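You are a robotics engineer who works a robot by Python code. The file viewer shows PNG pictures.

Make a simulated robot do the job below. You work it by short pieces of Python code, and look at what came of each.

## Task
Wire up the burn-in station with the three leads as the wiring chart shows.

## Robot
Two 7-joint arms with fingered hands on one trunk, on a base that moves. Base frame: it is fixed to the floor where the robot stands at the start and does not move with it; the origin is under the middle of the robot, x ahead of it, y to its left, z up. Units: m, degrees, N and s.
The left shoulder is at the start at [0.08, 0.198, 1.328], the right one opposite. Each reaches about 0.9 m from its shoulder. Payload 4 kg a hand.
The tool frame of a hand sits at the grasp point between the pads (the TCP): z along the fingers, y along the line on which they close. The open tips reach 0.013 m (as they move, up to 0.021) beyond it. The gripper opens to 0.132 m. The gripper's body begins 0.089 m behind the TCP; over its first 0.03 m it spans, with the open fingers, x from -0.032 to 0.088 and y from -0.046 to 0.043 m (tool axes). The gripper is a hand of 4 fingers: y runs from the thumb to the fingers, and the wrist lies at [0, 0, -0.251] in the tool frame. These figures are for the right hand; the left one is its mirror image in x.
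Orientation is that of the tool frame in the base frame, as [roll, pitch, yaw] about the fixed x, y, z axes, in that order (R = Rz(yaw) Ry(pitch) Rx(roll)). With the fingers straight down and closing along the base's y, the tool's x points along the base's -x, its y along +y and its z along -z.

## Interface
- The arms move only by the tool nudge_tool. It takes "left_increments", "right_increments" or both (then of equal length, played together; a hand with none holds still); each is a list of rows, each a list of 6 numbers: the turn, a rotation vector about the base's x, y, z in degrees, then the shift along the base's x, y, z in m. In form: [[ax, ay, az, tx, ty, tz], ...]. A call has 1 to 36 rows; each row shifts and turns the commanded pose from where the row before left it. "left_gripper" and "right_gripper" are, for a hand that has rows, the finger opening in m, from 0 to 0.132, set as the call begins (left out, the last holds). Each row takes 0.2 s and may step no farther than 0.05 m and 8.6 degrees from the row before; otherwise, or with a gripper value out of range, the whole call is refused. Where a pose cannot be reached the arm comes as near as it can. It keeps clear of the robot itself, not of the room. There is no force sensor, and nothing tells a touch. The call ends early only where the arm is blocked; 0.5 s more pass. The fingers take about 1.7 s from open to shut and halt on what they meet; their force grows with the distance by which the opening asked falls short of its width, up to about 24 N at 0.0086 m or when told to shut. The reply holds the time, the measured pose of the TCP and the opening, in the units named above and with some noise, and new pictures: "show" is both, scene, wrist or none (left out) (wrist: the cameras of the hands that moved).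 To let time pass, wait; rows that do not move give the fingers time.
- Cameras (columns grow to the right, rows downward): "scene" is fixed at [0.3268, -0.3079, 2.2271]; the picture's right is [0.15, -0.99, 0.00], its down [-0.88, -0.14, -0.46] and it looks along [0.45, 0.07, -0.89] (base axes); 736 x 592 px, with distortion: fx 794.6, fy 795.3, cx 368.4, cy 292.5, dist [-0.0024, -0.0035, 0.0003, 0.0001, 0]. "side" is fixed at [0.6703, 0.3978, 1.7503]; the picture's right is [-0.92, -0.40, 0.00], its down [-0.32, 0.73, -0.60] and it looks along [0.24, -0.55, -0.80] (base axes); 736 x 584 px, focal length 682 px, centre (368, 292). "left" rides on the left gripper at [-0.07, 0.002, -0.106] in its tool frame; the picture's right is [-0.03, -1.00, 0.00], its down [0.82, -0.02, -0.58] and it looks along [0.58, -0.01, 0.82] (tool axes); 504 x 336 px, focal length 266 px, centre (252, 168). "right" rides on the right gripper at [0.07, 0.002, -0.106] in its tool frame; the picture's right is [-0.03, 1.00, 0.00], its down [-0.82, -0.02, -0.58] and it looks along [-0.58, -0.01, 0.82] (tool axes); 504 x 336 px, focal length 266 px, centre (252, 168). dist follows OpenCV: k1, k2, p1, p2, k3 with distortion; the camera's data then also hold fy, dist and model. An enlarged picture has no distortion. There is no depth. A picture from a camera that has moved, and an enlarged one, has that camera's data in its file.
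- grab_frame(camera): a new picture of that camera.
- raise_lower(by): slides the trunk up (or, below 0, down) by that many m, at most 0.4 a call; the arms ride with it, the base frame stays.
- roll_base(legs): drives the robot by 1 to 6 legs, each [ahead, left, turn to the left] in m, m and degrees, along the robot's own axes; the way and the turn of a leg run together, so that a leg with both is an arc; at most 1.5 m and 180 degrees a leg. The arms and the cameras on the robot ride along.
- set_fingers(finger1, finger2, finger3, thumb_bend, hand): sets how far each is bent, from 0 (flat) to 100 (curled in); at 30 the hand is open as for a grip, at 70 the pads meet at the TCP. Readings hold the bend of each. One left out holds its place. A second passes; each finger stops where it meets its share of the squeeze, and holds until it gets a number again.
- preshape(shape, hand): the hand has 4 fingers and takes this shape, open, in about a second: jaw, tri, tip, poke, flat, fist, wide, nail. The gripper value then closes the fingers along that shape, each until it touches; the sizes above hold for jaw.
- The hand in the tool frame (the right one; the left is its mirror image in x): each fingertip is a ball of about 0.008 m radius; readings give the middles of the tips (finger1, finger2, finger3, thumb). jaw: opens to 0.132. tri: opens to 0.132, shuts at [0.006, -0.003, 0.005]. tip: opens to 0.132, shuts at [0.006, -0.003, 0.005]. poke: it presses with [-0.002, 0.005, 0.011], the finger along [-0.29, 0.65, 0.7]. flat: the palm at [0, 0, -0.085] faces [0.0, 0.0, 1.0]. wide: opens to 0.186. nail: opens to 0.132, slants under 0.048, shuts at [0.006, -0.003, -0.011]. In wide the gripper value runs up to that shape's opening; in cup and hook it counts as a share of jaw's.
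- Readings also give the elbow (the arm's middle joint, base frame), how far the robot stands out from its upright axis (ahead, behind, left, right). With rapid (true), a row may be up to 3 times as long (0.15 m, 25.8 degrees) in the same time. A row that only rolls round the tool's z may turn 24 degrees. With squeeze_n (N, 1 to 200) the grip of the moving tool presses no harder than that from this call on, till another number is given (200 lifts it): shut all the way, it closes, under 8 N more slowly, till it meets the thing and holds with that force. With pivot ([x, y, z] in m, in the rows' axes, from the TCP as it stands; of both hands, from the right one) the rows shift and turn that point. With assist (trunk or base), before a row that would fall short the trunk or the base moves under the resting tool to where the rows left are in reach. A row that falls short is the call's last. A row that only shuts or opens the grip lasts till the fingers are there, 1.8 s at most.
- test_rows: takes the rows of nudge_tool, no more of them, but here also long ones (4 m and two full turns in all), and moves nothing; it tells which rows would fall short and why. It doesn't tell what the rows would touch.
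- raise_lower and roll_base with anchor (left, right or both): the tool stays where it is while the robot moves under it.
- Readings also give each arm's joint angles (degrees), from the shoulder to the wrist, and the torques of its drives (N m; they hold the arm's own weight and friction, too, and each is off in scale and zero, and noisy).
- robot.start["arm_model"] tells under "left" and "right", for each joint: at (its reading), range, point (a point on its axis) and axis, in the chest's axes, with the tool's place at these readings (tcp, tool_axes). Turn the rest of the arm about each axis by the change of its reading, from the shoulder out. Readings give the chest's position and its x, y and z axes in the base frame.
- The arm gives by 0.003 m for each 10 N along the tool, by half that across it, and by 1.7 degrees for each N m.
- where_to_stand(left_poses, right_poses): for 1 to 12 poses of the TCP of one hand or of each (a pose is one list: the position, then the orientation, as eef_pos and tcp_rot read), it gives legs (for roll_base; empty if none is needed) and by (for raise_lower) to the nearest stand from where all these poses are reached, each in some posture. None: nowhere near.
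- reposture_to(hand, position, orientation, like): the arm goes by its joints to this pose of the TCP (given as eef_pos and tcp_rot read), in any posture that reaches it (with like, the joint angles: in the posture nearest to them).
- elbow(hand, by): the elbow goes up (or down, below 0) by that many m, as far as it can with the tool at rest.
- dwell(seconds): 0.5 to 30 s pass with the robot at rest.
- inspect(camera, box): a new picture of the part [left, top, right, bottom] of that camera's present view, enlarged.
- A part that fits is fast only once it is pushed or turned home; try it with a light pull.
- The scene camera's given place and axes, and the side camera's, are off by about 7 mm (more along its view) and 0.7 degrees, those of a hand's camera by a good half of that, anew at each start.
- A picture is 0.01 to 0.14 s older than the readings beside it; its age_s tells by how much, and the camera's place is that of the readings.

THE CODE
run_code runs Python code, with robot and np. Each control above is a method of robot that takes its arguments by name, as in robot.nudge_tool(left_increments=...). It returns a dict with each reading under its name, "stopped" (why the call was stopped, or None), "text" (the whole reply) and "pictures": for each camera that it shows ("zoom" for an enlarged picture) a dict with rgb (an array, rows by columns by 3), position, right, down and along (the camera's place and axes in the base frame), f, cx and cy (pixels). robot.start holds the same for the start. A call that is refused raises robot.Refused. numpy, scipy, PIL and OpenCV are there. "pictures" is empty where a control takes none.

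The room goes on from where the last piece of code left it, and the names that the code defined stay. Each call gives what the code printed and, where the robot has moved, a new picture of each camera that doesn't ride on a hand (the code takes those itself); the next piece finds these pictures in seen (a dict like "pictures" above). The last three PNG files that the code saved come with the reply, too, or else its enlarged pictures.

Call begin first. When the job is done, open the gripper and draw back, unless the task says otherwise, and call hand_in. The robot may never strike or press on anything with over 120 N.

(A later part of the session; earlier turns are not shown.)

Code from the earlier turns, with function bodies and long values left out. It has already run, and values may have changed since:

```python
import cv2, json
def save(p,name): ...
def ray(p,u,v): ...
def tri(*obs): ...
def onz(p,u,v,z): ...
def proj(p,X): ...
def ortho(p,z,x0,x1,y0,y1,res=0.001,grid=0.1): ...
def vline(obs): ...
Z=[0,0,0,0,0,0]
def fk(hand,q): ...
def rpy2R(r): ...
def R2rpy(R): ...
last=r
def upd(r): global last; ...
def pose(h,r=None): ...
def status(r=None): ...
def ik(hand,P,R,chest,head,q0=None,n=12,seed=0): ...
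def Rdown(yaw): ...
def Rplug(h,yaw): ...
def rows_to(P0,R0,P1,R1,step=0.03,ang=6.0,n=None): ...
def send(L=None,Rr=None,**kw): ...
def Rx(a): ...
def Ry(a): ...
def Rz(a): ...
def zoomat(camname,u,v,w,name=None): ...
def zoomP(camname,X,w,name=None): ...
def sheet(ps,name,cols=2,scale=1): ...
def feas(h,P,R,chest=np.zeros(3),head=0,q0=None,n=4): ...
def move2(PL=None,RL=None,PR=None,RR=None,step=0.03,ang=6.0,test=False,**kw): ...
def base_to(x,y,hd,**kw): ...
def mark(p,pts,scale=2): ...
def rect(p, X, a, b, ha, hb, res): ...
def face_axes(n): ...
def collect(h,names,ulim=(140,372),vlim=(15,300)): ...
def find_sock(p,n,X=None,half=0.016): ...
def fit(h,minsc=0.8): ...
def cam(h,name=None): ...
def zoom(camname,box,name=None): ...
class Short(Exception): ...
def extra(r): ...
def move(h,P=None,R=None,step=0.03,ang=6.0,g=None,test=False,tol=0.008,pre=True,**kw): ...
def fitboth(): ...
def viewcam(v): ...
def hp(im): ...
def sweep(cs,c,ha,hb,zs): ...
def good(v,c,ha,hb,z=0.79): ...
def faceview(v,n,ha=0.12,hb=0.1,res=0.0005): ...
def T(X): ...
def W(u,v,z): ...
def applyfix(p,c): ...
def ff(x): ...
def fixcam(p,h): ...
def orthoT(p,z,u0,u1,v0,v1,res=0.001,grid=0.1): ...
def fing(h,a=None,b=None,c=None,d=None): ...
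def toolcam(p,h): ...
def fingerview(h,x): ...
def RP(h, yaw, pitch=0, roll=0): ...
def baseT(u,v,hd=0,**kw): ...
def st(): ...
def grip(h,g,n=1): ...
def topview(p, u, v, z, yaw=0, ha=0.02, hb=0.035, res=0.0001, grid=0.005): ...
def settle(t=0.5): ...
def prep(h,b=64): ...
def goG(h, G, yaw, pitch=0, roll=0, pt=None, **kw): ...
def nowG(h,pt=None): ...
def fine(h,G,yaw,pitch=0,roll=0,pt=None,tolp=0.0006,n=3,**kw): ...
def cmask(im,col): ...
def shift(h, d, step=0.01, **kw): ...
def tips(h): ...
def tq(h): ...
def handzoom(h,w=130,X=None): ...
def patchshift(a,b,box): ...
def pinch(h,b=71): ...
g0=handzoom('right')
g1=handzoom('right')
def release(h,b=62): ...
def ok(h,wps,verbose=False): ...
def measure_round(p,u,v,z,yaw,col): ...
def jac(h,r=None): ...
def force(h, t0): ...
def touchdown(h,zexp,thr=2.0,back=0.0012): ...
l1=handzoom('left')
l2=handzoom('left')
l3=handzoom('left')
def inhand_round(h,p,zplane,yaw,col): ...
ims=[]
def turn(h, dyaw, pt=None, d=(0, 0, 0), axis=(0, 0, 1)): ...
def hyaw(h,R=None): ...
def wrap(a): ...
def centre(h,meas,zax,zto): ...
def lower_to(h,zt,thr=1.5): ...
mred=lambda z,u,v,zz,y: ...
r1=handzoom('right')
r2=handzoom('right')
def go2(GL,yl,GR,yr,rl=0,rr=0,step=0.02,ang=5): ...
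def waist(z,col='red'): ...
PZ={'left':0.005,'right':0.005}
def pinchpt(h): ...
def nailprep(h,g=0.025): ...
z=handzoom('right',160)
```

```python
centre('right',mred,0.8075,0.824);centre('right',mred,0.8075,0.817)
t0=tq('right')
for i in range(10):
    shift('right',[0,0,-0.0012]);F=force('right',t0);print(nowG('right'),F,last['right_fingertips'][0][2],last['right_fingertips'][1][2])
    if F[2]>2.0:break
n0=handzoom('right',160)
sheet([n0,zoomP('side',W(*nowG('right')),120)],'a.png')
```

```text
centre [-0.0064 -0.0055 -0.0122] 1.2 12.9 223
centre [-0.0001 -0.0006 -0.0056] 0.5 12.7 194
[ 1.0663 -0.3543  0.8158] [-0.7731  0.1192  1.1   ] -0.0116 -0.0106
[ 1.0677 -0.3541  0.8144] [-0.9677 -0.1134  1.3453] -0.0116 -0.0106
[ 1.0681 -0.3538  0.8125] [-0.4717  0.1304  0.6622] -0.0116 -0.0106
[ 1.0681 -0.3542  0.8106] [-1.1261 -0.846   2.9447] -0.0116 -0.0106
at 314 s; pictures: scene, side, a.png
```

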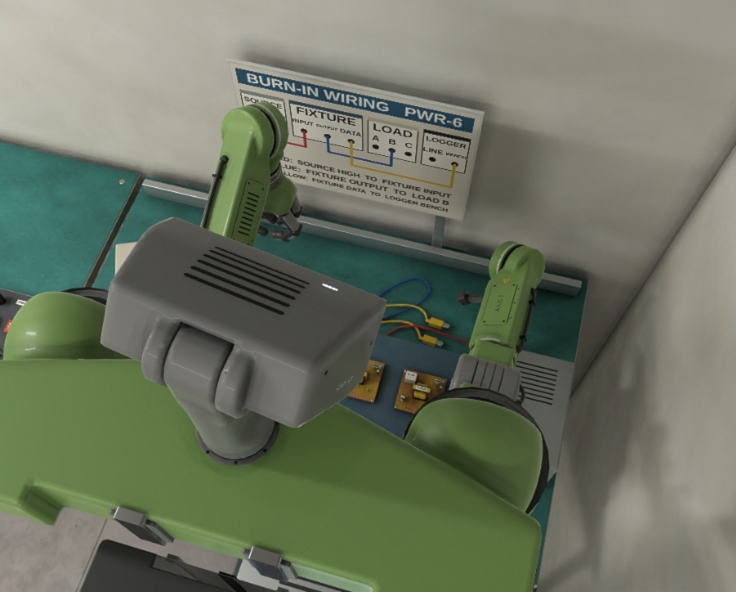

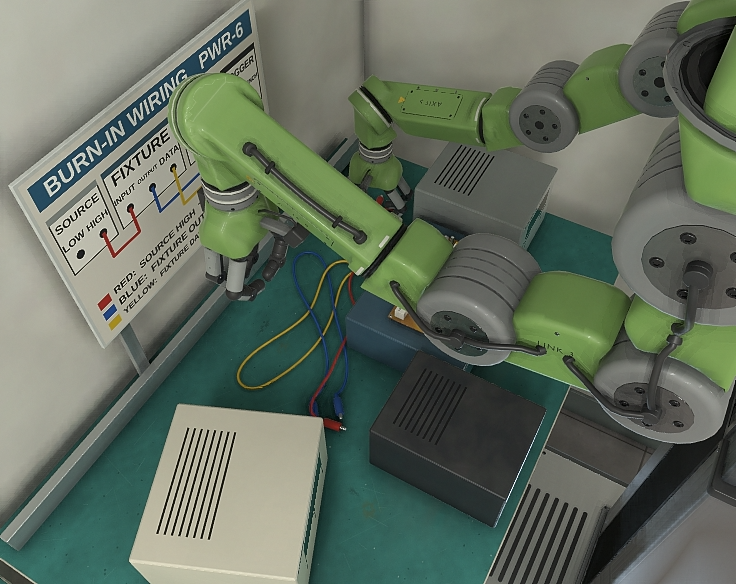

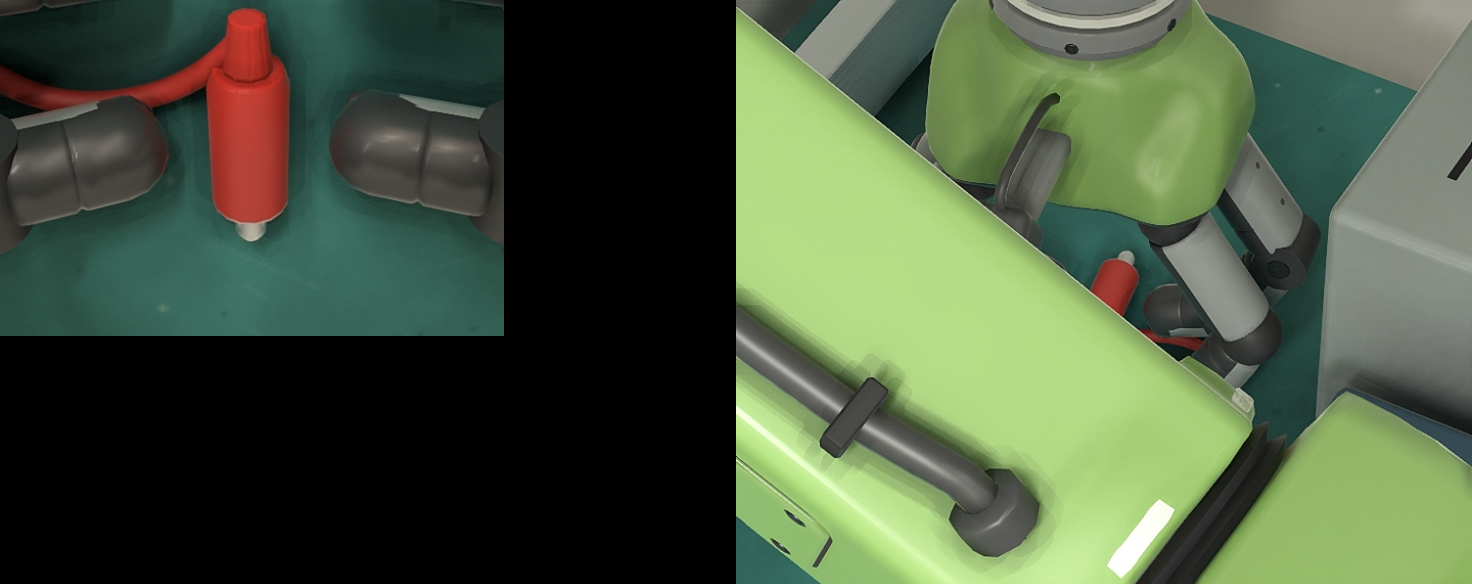

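```python
shift('right',[0,0,-0.001]);print(nowG('right'),force('right',t0))
r=send(Rr=[Z],right_gripper=0.0,squeeze_n=8);print(r['right_grip_width'],r['right_fingertips'],nowG('right'),force('right',t0))
n1=handzoom('right',160)
shift('right',[0,0,0.024],0.006);print(last['right_grip_width'],last['right_fingertips'])
n2=handzoom('right',160)
sheet([n1,n2,cam('right')],'a.png',cols=3)
```

```text
[ 1.0681 -0.3542  0.8106] [-0.7794 -0.4582  1.95  ]
0.0 [[0.0182, 0.0061, -0.0083], [-0.018, 0.0138, -0.011], [-0.0173, -0.0146, -0.0106], [0.0179, -0.006, -0.0083]] [ 1.0682 -0.354   0.8104] [-0.4154  0.0737  1.1622]
0.0 [[0.0185, 0.0048, -0.0086], [-0.0182, 0.0112, -0.0111], [-0.0185, -0.0116, -0.0117], [0.018, -0.0057, -0.0097]]
at 318 s; pictures: scene, side, a.png
```

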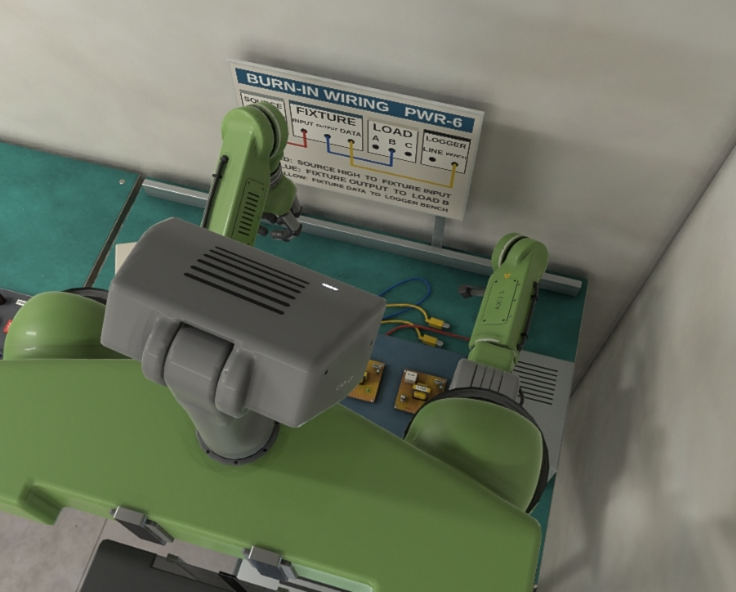

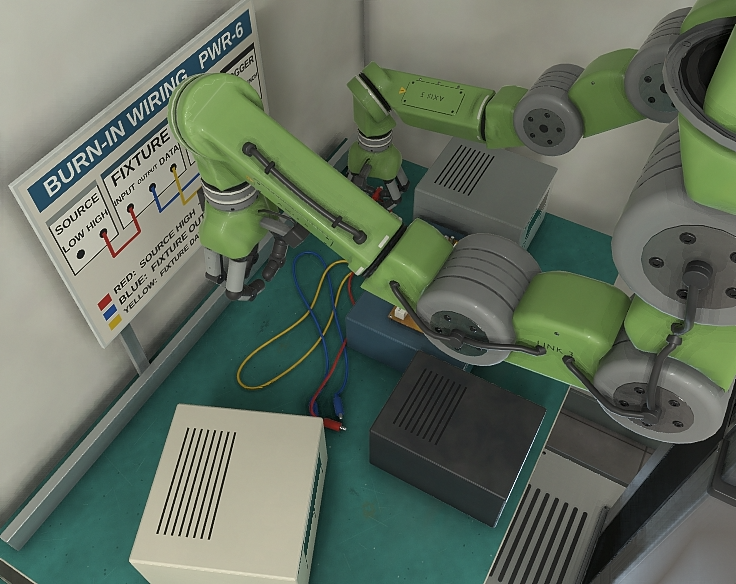

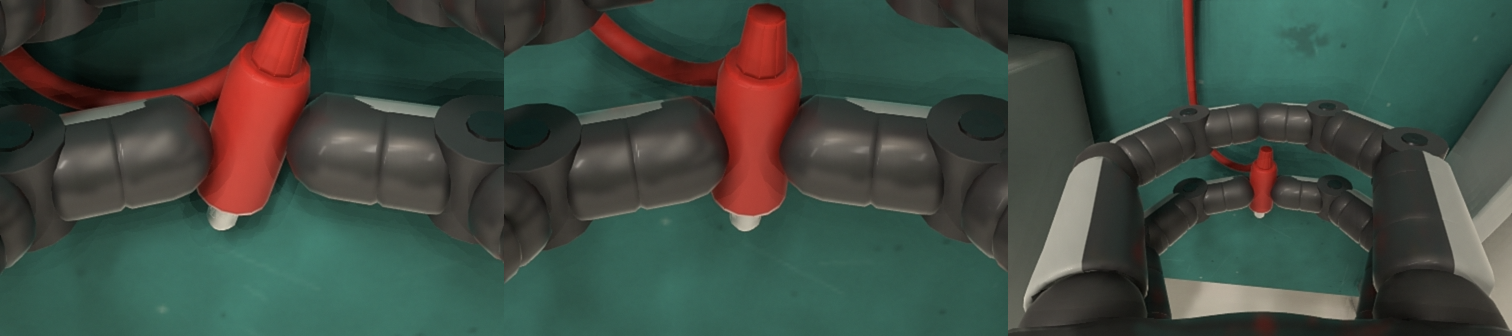

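```python
settle(1);n3=handzoom('right',160);print(last['right_fingertips'],waist(n2),waist(n3))
zR=zoom('side',[290,390,370,454]);print('R2',T(onz(zR,*proj(zR,W(0.885,0.10,0.8075)),0.8075)))
m=cv2.erode(cmask(zR['rgb'],'red').astype(np.uint8),np.ones((41,41)))>0;yy,xx=np.where(m);print(T(onz(zR,xx.mean(),yy.mean(),0.8075)))
move('left',W(0.93,0.36,1.09),RP('left',30));st()
def TG(h,G,yaw,pitch=0,roll=0):
    R=RP(h,yaw,pitch,roll);return W(*G)-R@pinchpt(h),R
ch=np.array(last['chest position']);hd=last['robot x, y, heading'][2];q=np.array(last['right_joint angles'])
for G,yw,pit in[([1.04,-0.28,1.0],-30,0),([1.02,-0.15,1.12],10,10),([0.99,-0.06,1.25],25,30),([0.97,-0.02,1.38],30,50),([0.96,0.0,1.48],30,55),([0.96,0.0,1.56],30,60)]:
    P,R=TG('right',G,yw,pit);o=ik('right',P,R,ch,hd,q0=q,n=3)
    print(G,[np.round(a).astype(int).tolist() for a in o]); 
    if o:q=o[0]
```

```text
[[0.0185, 0.0048, -0.0086], [-0.0182, 0.0112, -0.0111], [-0.0185, -0.0116, -0.0117], [0.018, -0.0057, -0.0097]] 55.0 55.75
R2 [0.885  0.0999 0.8075]
[0.903  0.0905 0.8075]
left T [0.9305 0.3614 1.09  ] yaw 29.7 pitch -0.0 roll 0.2 bend [74.0, 71.0, 71.0, 91.0] q [38, -6, 79, 40, 119, 149, 21] elb [0.69 0.18 1.25]
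right T [ 1.0663 -0.3359  0.824 ] yaw -78.4 pitch -0.0 roll 0.1 bend [75.0, 73.0, 73.0, 83.0] q [3, 26, 9, 44, 151, 95, 136] elb [ 0.77 -0.32  1.16]
base T [ 0.4901 -0.1056] -0.2 chest z 1.432 t 321.9
[1.04, -0.28, 1.0] [[-4, 1, 49, 57, 128, 137, 73], [-4, 11, 26, 76, 120, 148, 64]]
[1.02, -0.15, 1.12] [[-20, -10, 74, 57, 120, 145, 42], [-20, -3, 59, 70, 109, 159, 30]]
[0.99, -0.06, 1.25] [[-32, -14, 82, 72, 121, 142, 39], [-32, -5, 67, 84, 109, 156, 27]]
[0.97, -0.02, 1.38] [[-39, -10, 84, 82, 122, 136, 43], [-39, 2, 66, 95, 110, 151, 30]]
[0.96, 0.0, 1.48] [[-44, 3, 93, 67, 114, 141, 40], [-44, 14, 77, 80, 100, 157, 25]]
[0.96, 0.0, 1.56] [[-44, 18, 95, 57, 112, 142, 37], [-44, 26, 80, 70, 99, 157, 23]]
at 322 s; pictures: scene, side, 652_zoom.png, 653_zoom.png
```

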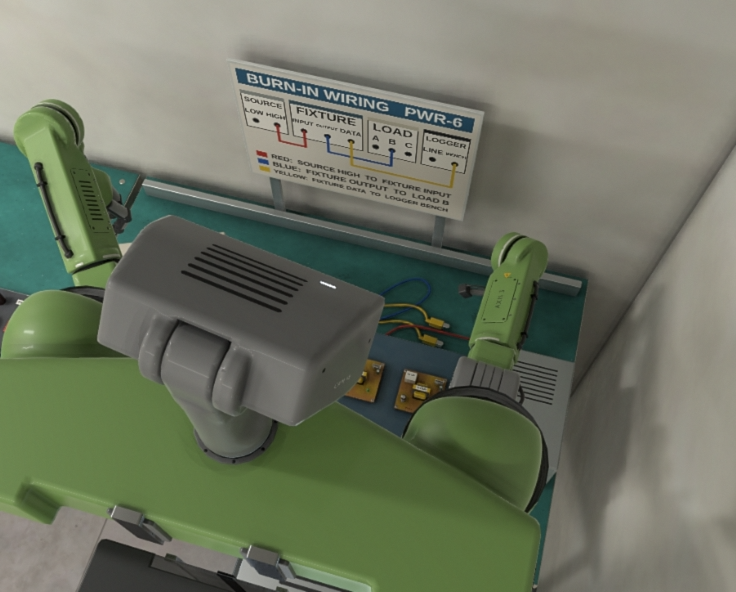

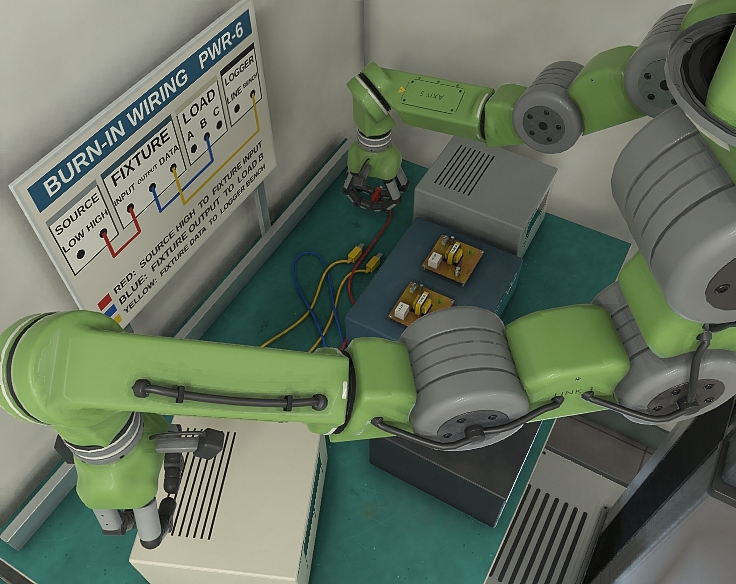

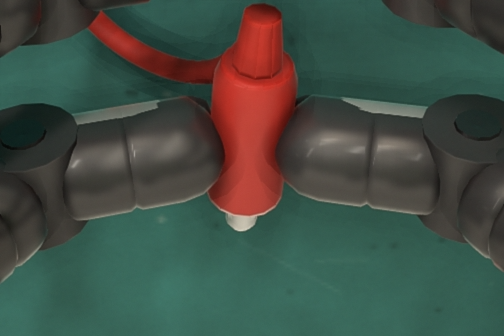

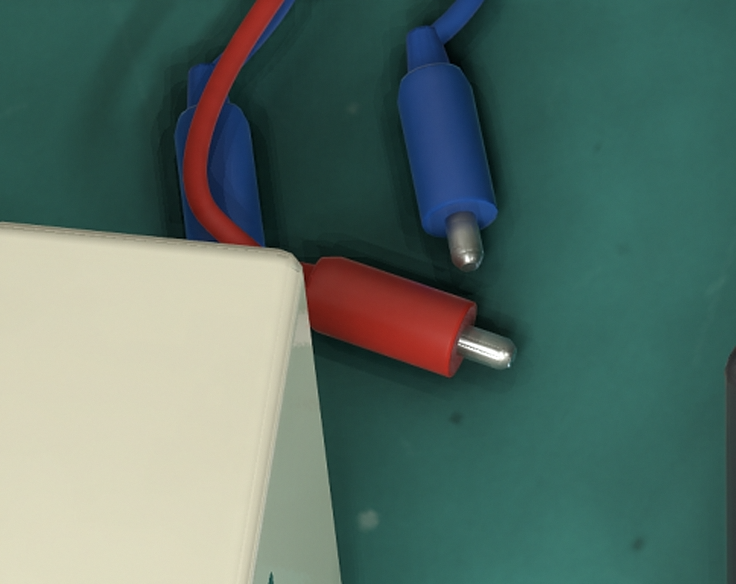

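```python
move('left',W(0.93,0.33,1.09),RP('left',-90,15),ang=8)
send(Rr=[Z],right_gripper=0.0,squeeze_n=12)
goG('right',[1.06,-0.33,0.92],-70,step=0.02)
for G,yw,pit in[([1.04,-0.28,1.0],-30,0),([1.02,-0.15,1.12],10,10),([0.99,-0.04,1.22],25,30)]:
    goG('right',G,yw,pit,step=0.025)
a=cam('left');a2=handzoom('right',160)
goG('right',[0.95,0.02,1.30],30,45,step=0.02)
b=cam('left');b2=handzoom('right',160)
sheet([a,b,a2,b2],'a.png');st()
```

```text
left T [0.9316 0.3299 1.0881] yaw -90.0 pitch 15.0 roll -0.2 bend [74.0, 71.0, 71.0, 91.0] q [40, -1, 88, 17, 130, 150, -98] elb [0.7  0.2  1.29]
right T [0.9477 0.0155 1.2792] yaw 29.9 pitch 44.9 roll 0.4 bend [75.0, 73.0, 73.0, 83.0] q [-46, -12, 73, 88, 121, 131, 51] elb [ 0.66 -0.21  1.22]
base T [ 0.4901 -0.1056] -0.2 chest z 1.4325 t 336.2
at 336 s; pictures: scene, side, a.png
```

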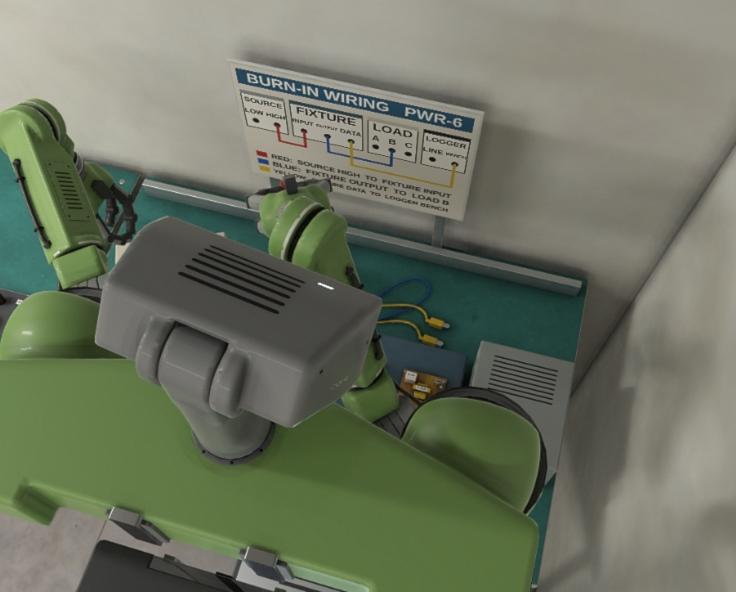

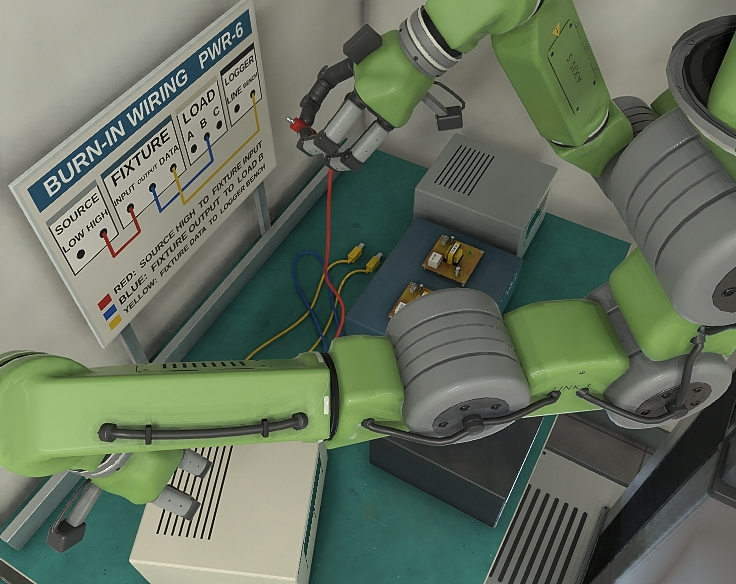

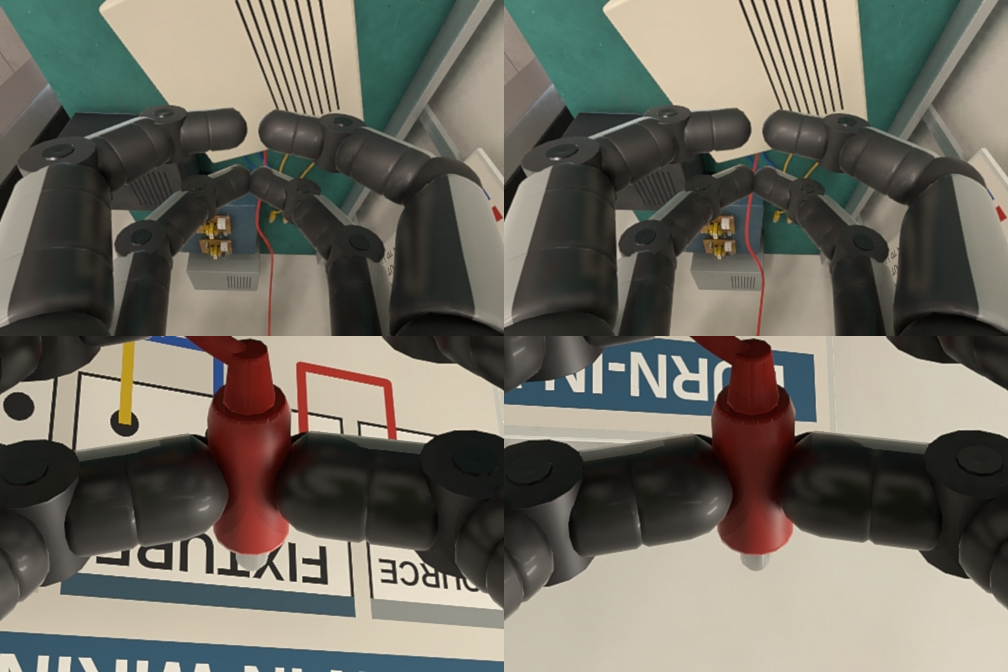

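```python
a=zoomP('side',W(*nowG('right')),120);print(last['right_fingertips'])
goG('right',[0.93,0.05,1.40],35,52,step=0.012)
b=cam('left')
goG('right',[0.925,0.05,1.57],35,62,step=0.012)
settle(1);c=cam('left');d=handzoom('right',160)
sheet([a,np.vstack([b['rgb'],c['rgb']])],'a.png');save(d,'b.png');st()
```

```text
[[0.0185, 0.0048, -0.0086], [-0.0182, 0.0106, -0.012], [-0.0177, -0.0111, -0.0119], [0.018, -0.0057, -0.0097]]
left T [0.9317 0.33   1.0881] yaw -90.0 pitch 14.9 roll -0.2 bend [74.0, 71.0, 71.0, 91.0] q [40, -1, 89, 16, 130, 150, -98] elb [0.7  0.19 1.29]
right T [0.9272 0.05   1.5498] yaw 35.0 pitch 62.2 roll 0.1 bend [75.0, 73.0, 73.0, 83.0] q [-53, 23, 88, 61, 107, 143, 37] elb [ 0.7  -0.14  1.37]
base T [ 0.4901 -0.1056] -0.2 chest z 1.4304 t 343.2
at 343 s; pictures: scene, side, a.png, b.png
```

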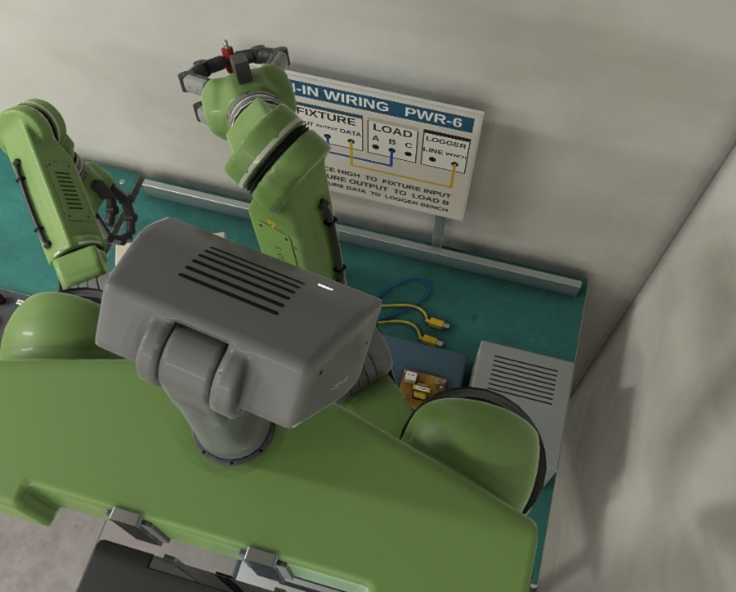

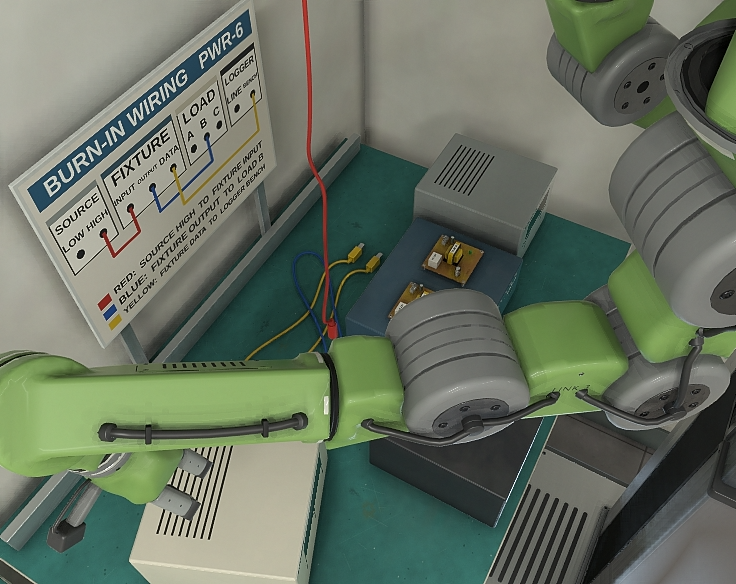

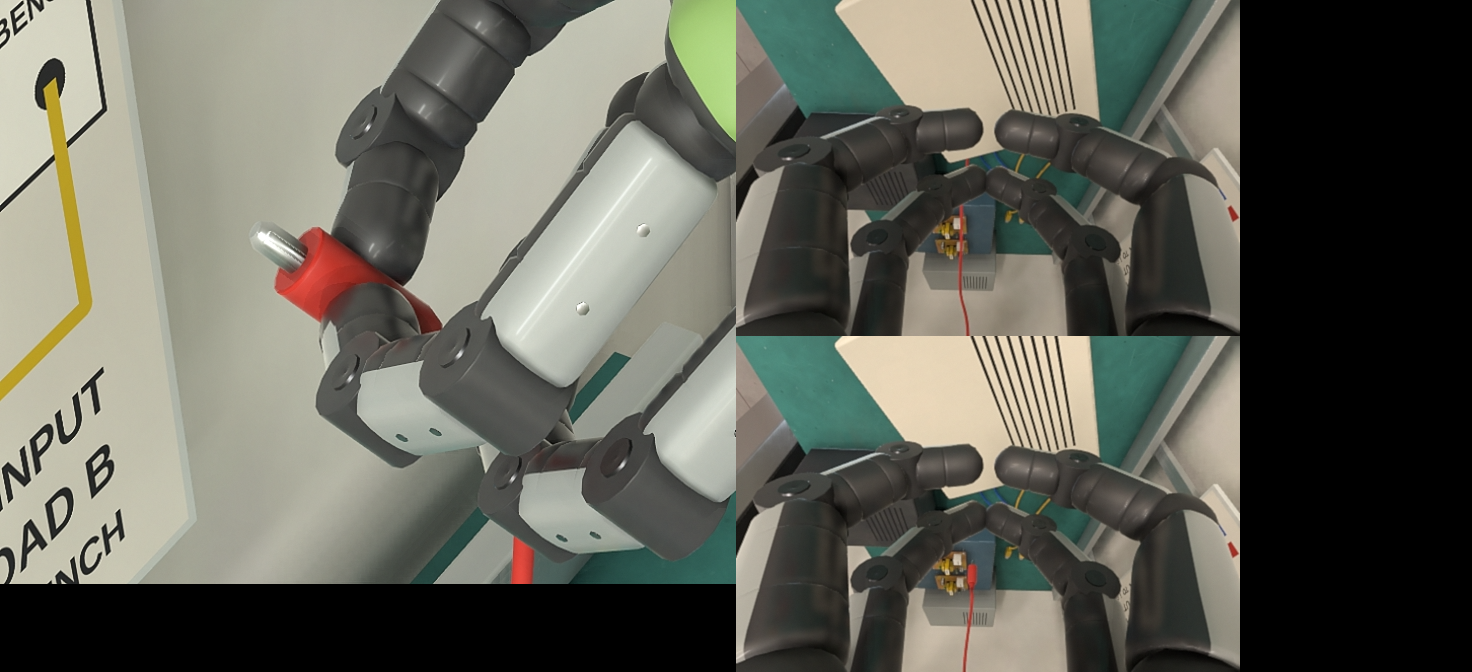

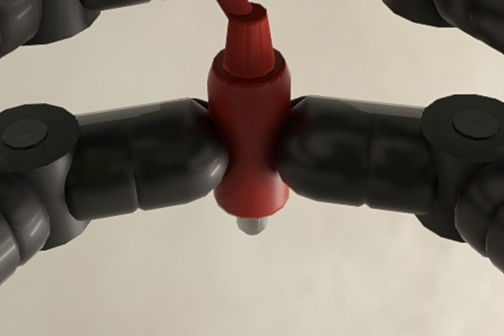

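```python
sd=cam('side');X,e=tri((c,236,239),(sd,332,329));print(T(X),e)
zoomP('scene',W(*nowG('right')),122,'a.png')
```

```text
[0.9145 0.0502 1.0008] [0.0022, 0.0022]
at 343 s; pictures: a.png
```

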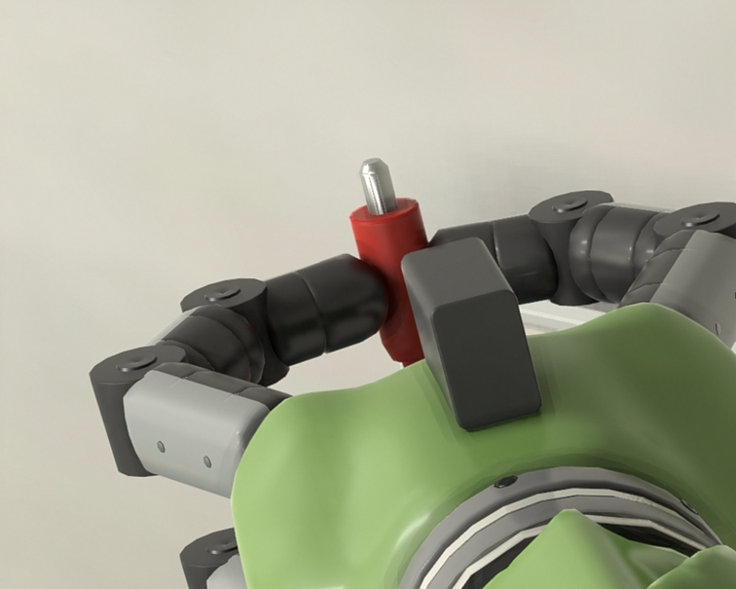

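```python
baseT(0.24,-0.15,0)
goG('right',[0.675,-0.10,1.565],15,62,step=0.01)
settle(2);st()
sd=zoomP('side',W(0.665,-0.10,1.0),200);sc=zoomP('scene',W(0.665,-0.10,1.0),200)
sheet([sd,sc],'a.png')
```

```text
base [0.2168, -0.176, -6.5] []
left T [0.6784 0.2847 1.0887] yaw -90.0 pitch 15.0 roll 0.1 bend [74.0, 71.0, 71.0, 91.0] q [41, 0, 91, 15, 129, 152, -100] elb [0.45 0.15 1.29]
right T [ 0.6802 -0.098   1.5426] yaw 15.3 pitch 61.8 roll 0.1 bend [75.0, 73.0, 73.0, 83.0] q [-53, 19, 94, 65, 74, 158, 22] elb [ 0.43 -0.2   1.36]
base T [ 0.2347 -0.1515] -0.3 chest z 1.4185 t 350.7
at 351 s; pictures: scene, side, a.png
```

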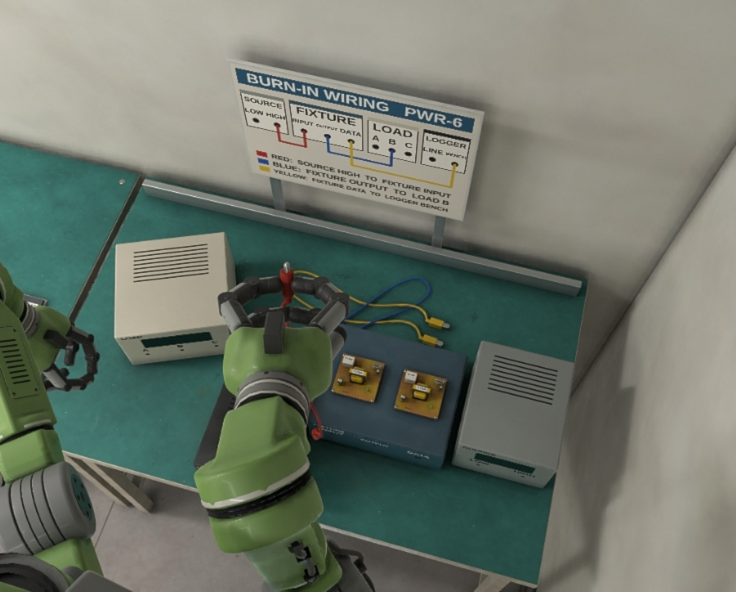

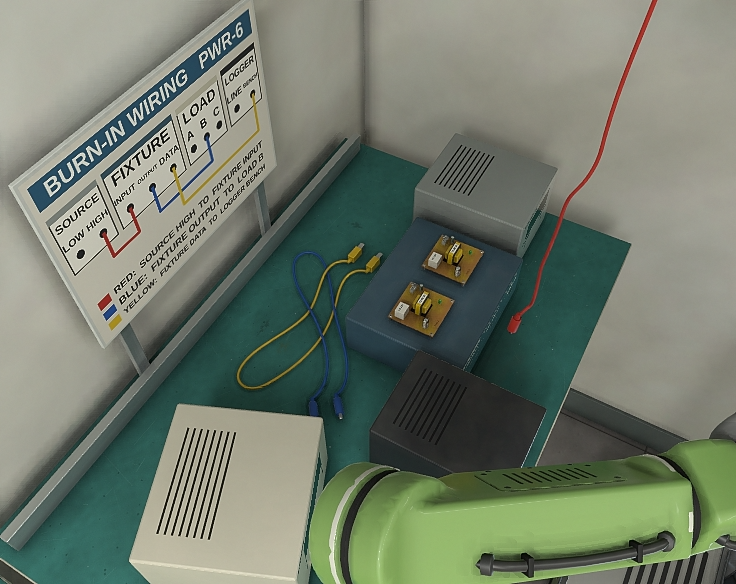

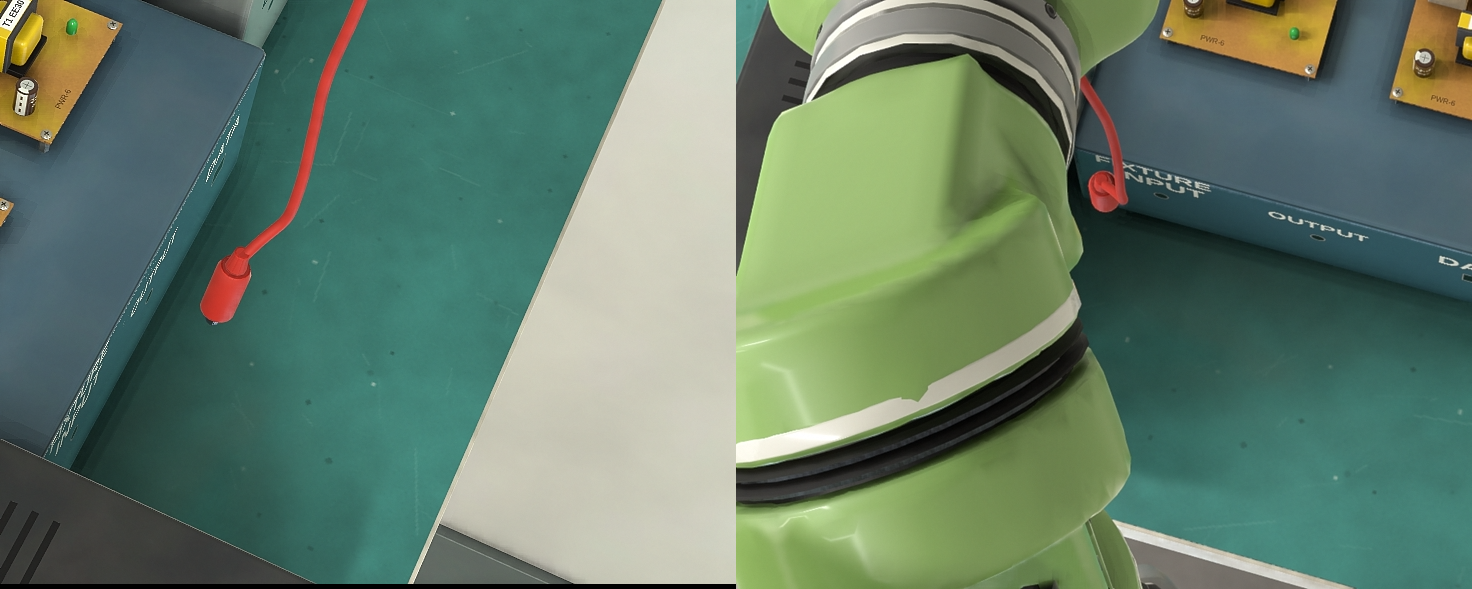

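```python
def blob(p,col,k):
    m=cmask(p['rgb'],col).astype(np.uint8);d=cv2.distanceTransform(m,cv2.DIST_L2,5)
    if d.max()<k:return None
    n,lab=cv2.connectedComponents((d>0.75*d.max()).astype(np.uint8));j,i=np.unravel_index(d.argmax(),d.shape)
    yy,xx=np.where(lab==lab[j,i]);return xx.mean()+0.5,yy.mean()+0.5
for i in range(7):
    sd=zoomP('side',W(0.665,-0.09,1.0),200);b=blob(sd,'red',10)
    print(last['clock'],T(onz(sd,*b,0.995)));settle(0.5)
```

```text
350.7 [ 0.6857 -0.0918  0.995 ]
354.3 [ 0.683  -0.0932  0.995 ]
355.0 [ 0.6808 -0.0944  0.995 ]
355.7 [ 0.6794 -0.0949  0.995 ]
356.4 [ 0.6781 -0.0956  0.995 ]
357.1 [ 0.6772 -0.096   0.995 ]
357.6 [ 0.6766 -0.0963  0.995 ]
at 358 s; pictures: scene, side, 714_zoom.png, 717_zoom.png, 720_zoom.png
```

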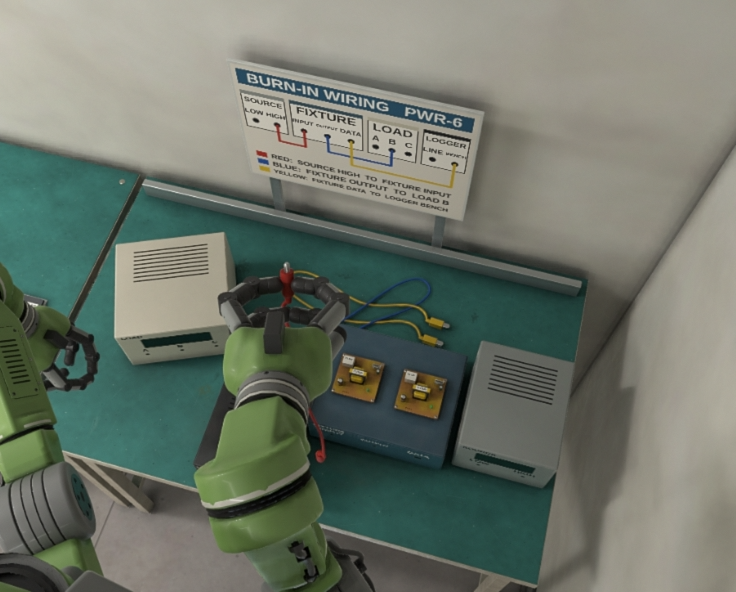

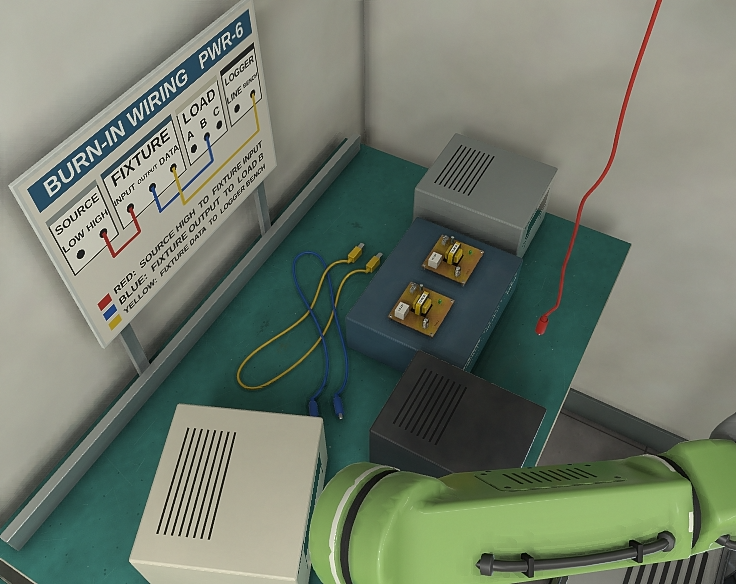

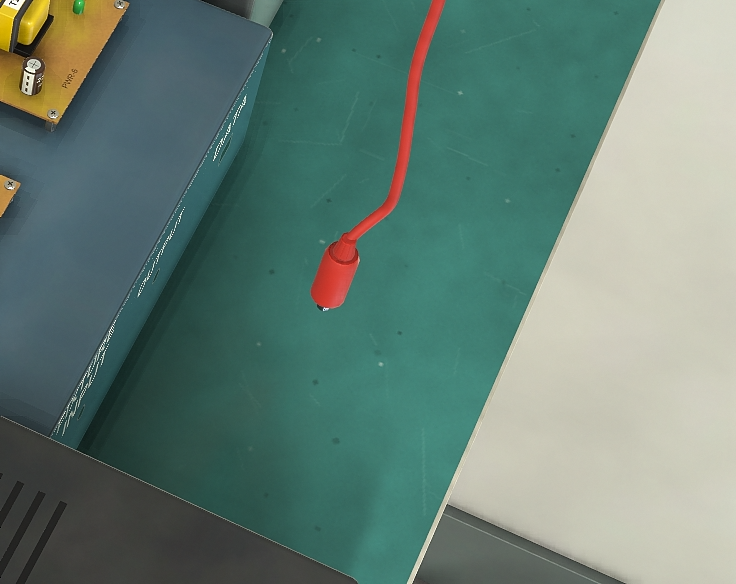

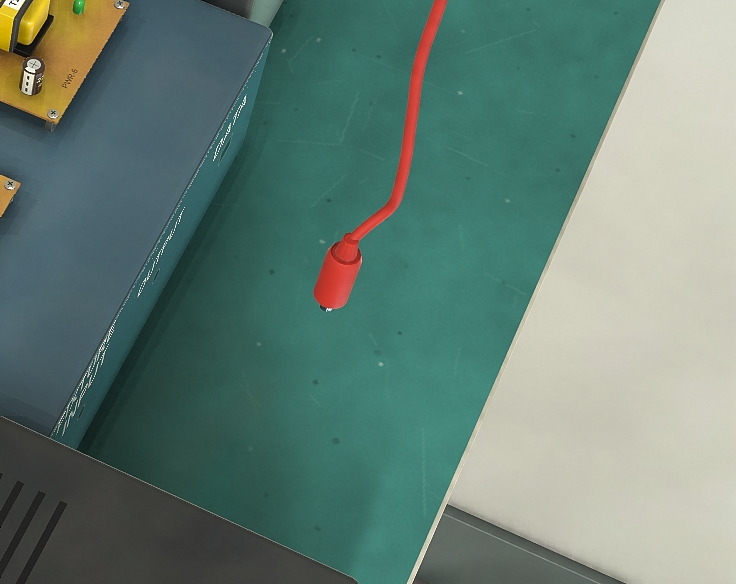

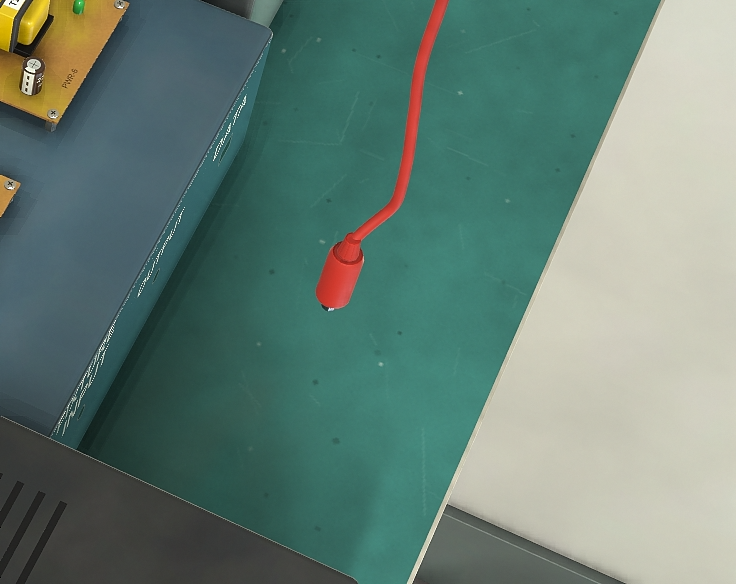

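```python
goG('right',[0.675,-0.105,1.40],15,54,step=0.015);settle(1)
a=zoomP('side',W(0.675,-0.13,0.82),220)
goG('right',[0.675,-0.17,1.345],10,48,step=0.008);settle(1)
goG('right',[0.68,-0.25,1.27],5,40,step=0.01);settle(1)
b=zoomP('side',W(0.675,-0.2,0.82),220)
sheet([a,b],'a.png');st()
```

```text
left T [0.6783 0.2846 1.0888] yaw -90.0 pitch 14.8 roll 0.1 bend [74.0, 71.0, 71.0, 91.0] q [41, -1, 90, 16, 130, 151, -99] elb [0.45 0.15 1.29]
right T [ 0.6711 -0.252   1.2501] yaw 5.0 pitch 40.2 roll 0.0 bend [75.0, 73.0, 73.0, 83.0] q [-24, -38, 79, 111, 106, 148, 39] elb [ 0.35 -0.34  1.19]
base T [ 0.2347 -0.1515] -0.3 chest z 1.4247 t 372.4
at 372 s; pictures: scene, side, a.png
```

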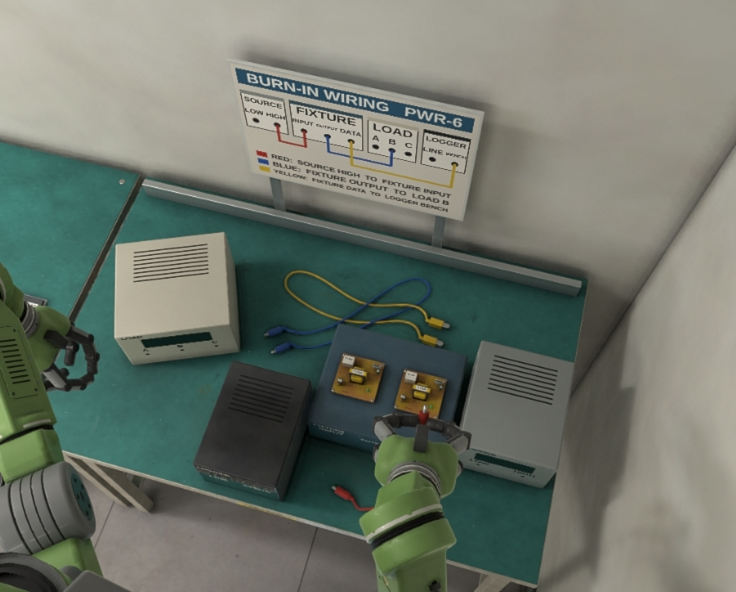

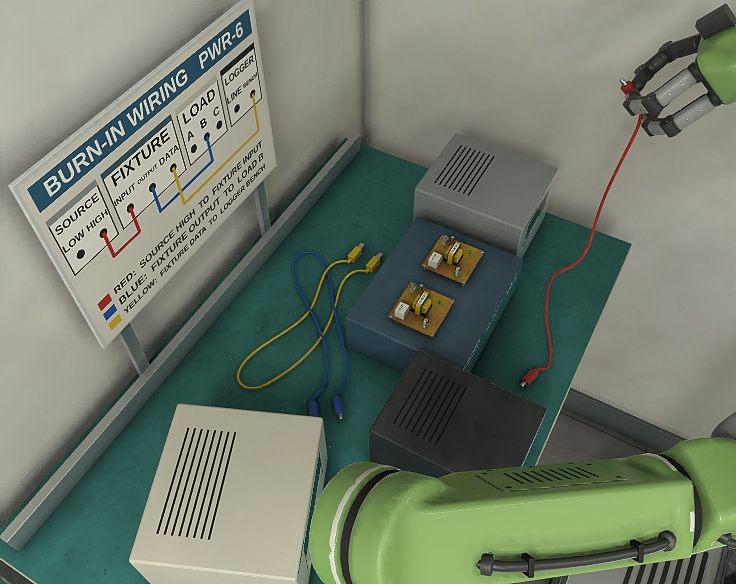

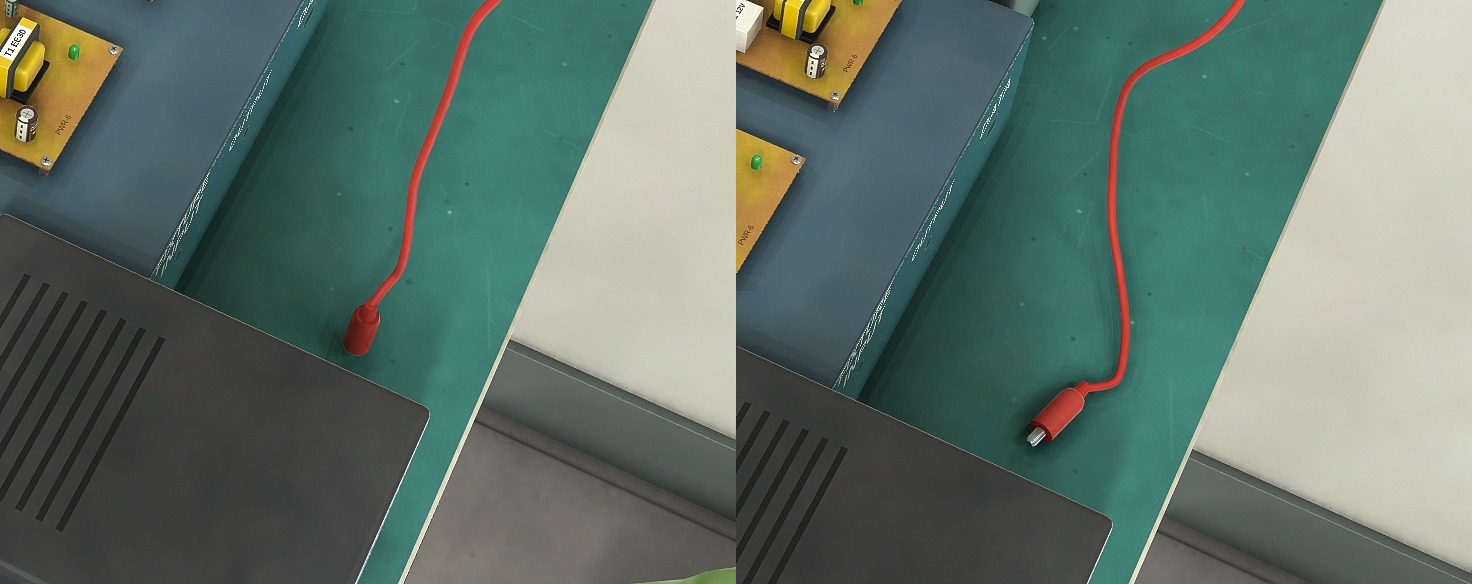

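```python
goG('right',[0.725,-0.33,1.17],0,25,step=0.012)
goG('right',[0.73,-0.40,1.05],0,12,step=0.012)
goG('right',[0.715,-0.435,0.95],0,8,step=0.012)
goG('right',[0.70,-0.435,0.87],0,8,step=0.01);settle(1)
st();print(tips('right'))
sheet([handzoom('right',160),cam('right')],'a.png')
```

```text
left T [0.678  0.2844 1.0889] yaw -90.0 pitch 14.8 roll 0.1 bend [74.0, 71.0, 71.0, 91.0] q [41, -1, 89, 16, 130, 151, -99] elb [0.45 0.15 1.29]
right T [ 0.6853 -0.436   0.8558] yaw -0.1 pitch 7.5 roll -0.3 bend [75.0, 73.0, 73.0, 83.0] q [14, -16, 34, 78, 148, 106, 42] elb [ 0.35 -0.36  1.11]
base T [ 0.2347 -0.1515] -0.3 chest z 1.4274 t 384.1
[[-0.0182, 0.0106, -0.012], [-0.0177, -0.0111, -0.0119]]
at 384 s; pictures: scene, side, a.png
```

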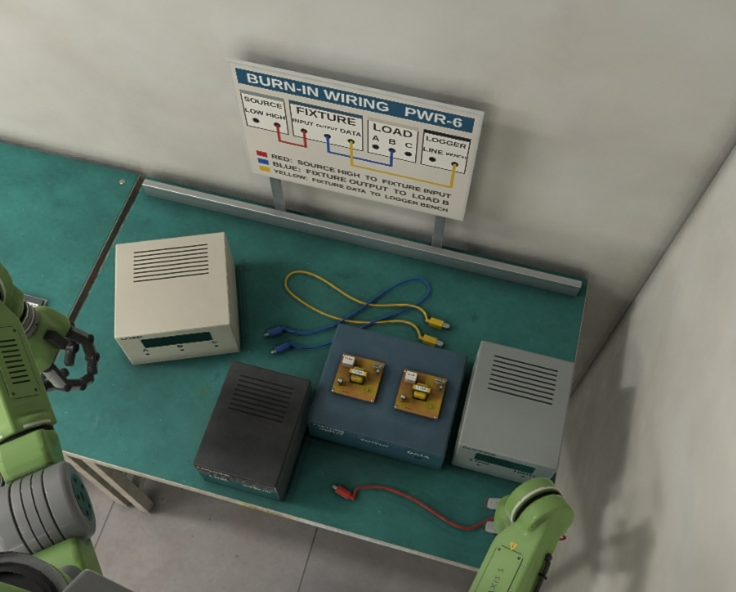

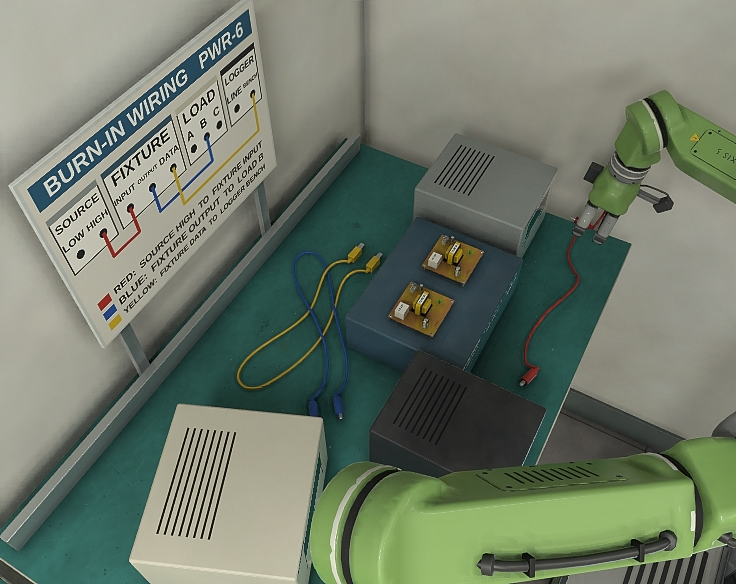

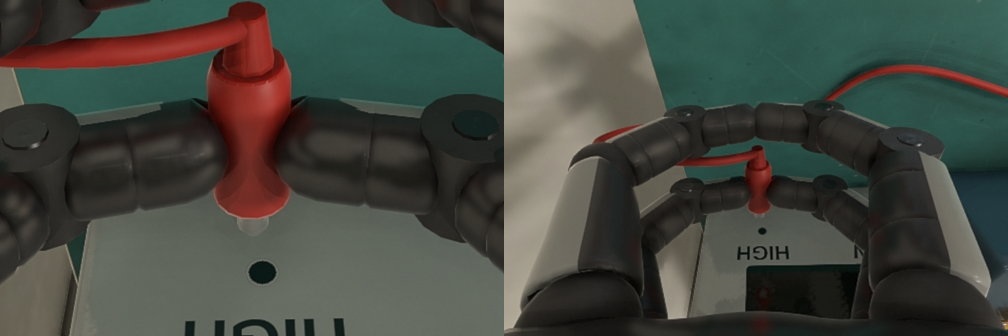

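```python
upd(robot.preshape(shape='jaw',hand='left'));PZ['left']=0.005;grip('left',0.09)
move('left',W(0.73,0.0,1.02),RP('left',-90,20))
move('left',W(0.73,-0.21,0.94),RP('left',-90,25))
goG('right',[0.73,-0.435,0.85],0,8,step=0.01);settle(0.5)
zl=zoomP('left',W(0.745,-0.435,0.847),84);zr=handzoom('right',110)
sheet([cam('left'),zl,zr],'a.png',cols=3);st()
```

```text
left T [ 0.7278 -0.2133  0.9402] yaw -90.0 pitch 24.9 roll -0.3 bend [43.0, 43.0, 43.0, 43.0] q [-20, -2, 41, 64, 165, 115, -15] elb [ 0.44 -0.    1.14]
right T [ 0.7155 -0.4324  0.8379] yaw 0.4 pitch 7.8 roll 0.0 bend [75.0, 73.0, 73.0, 83.0] q [12, -13, 38, 68, 150, 103, 45] elb [ 0.38 -0.37  1.11]
base T [ 0.2347 -0.1515] -0.3 chest z 1.4091 t 394.2
at 394 s; pictures: scene, side, a.png
```

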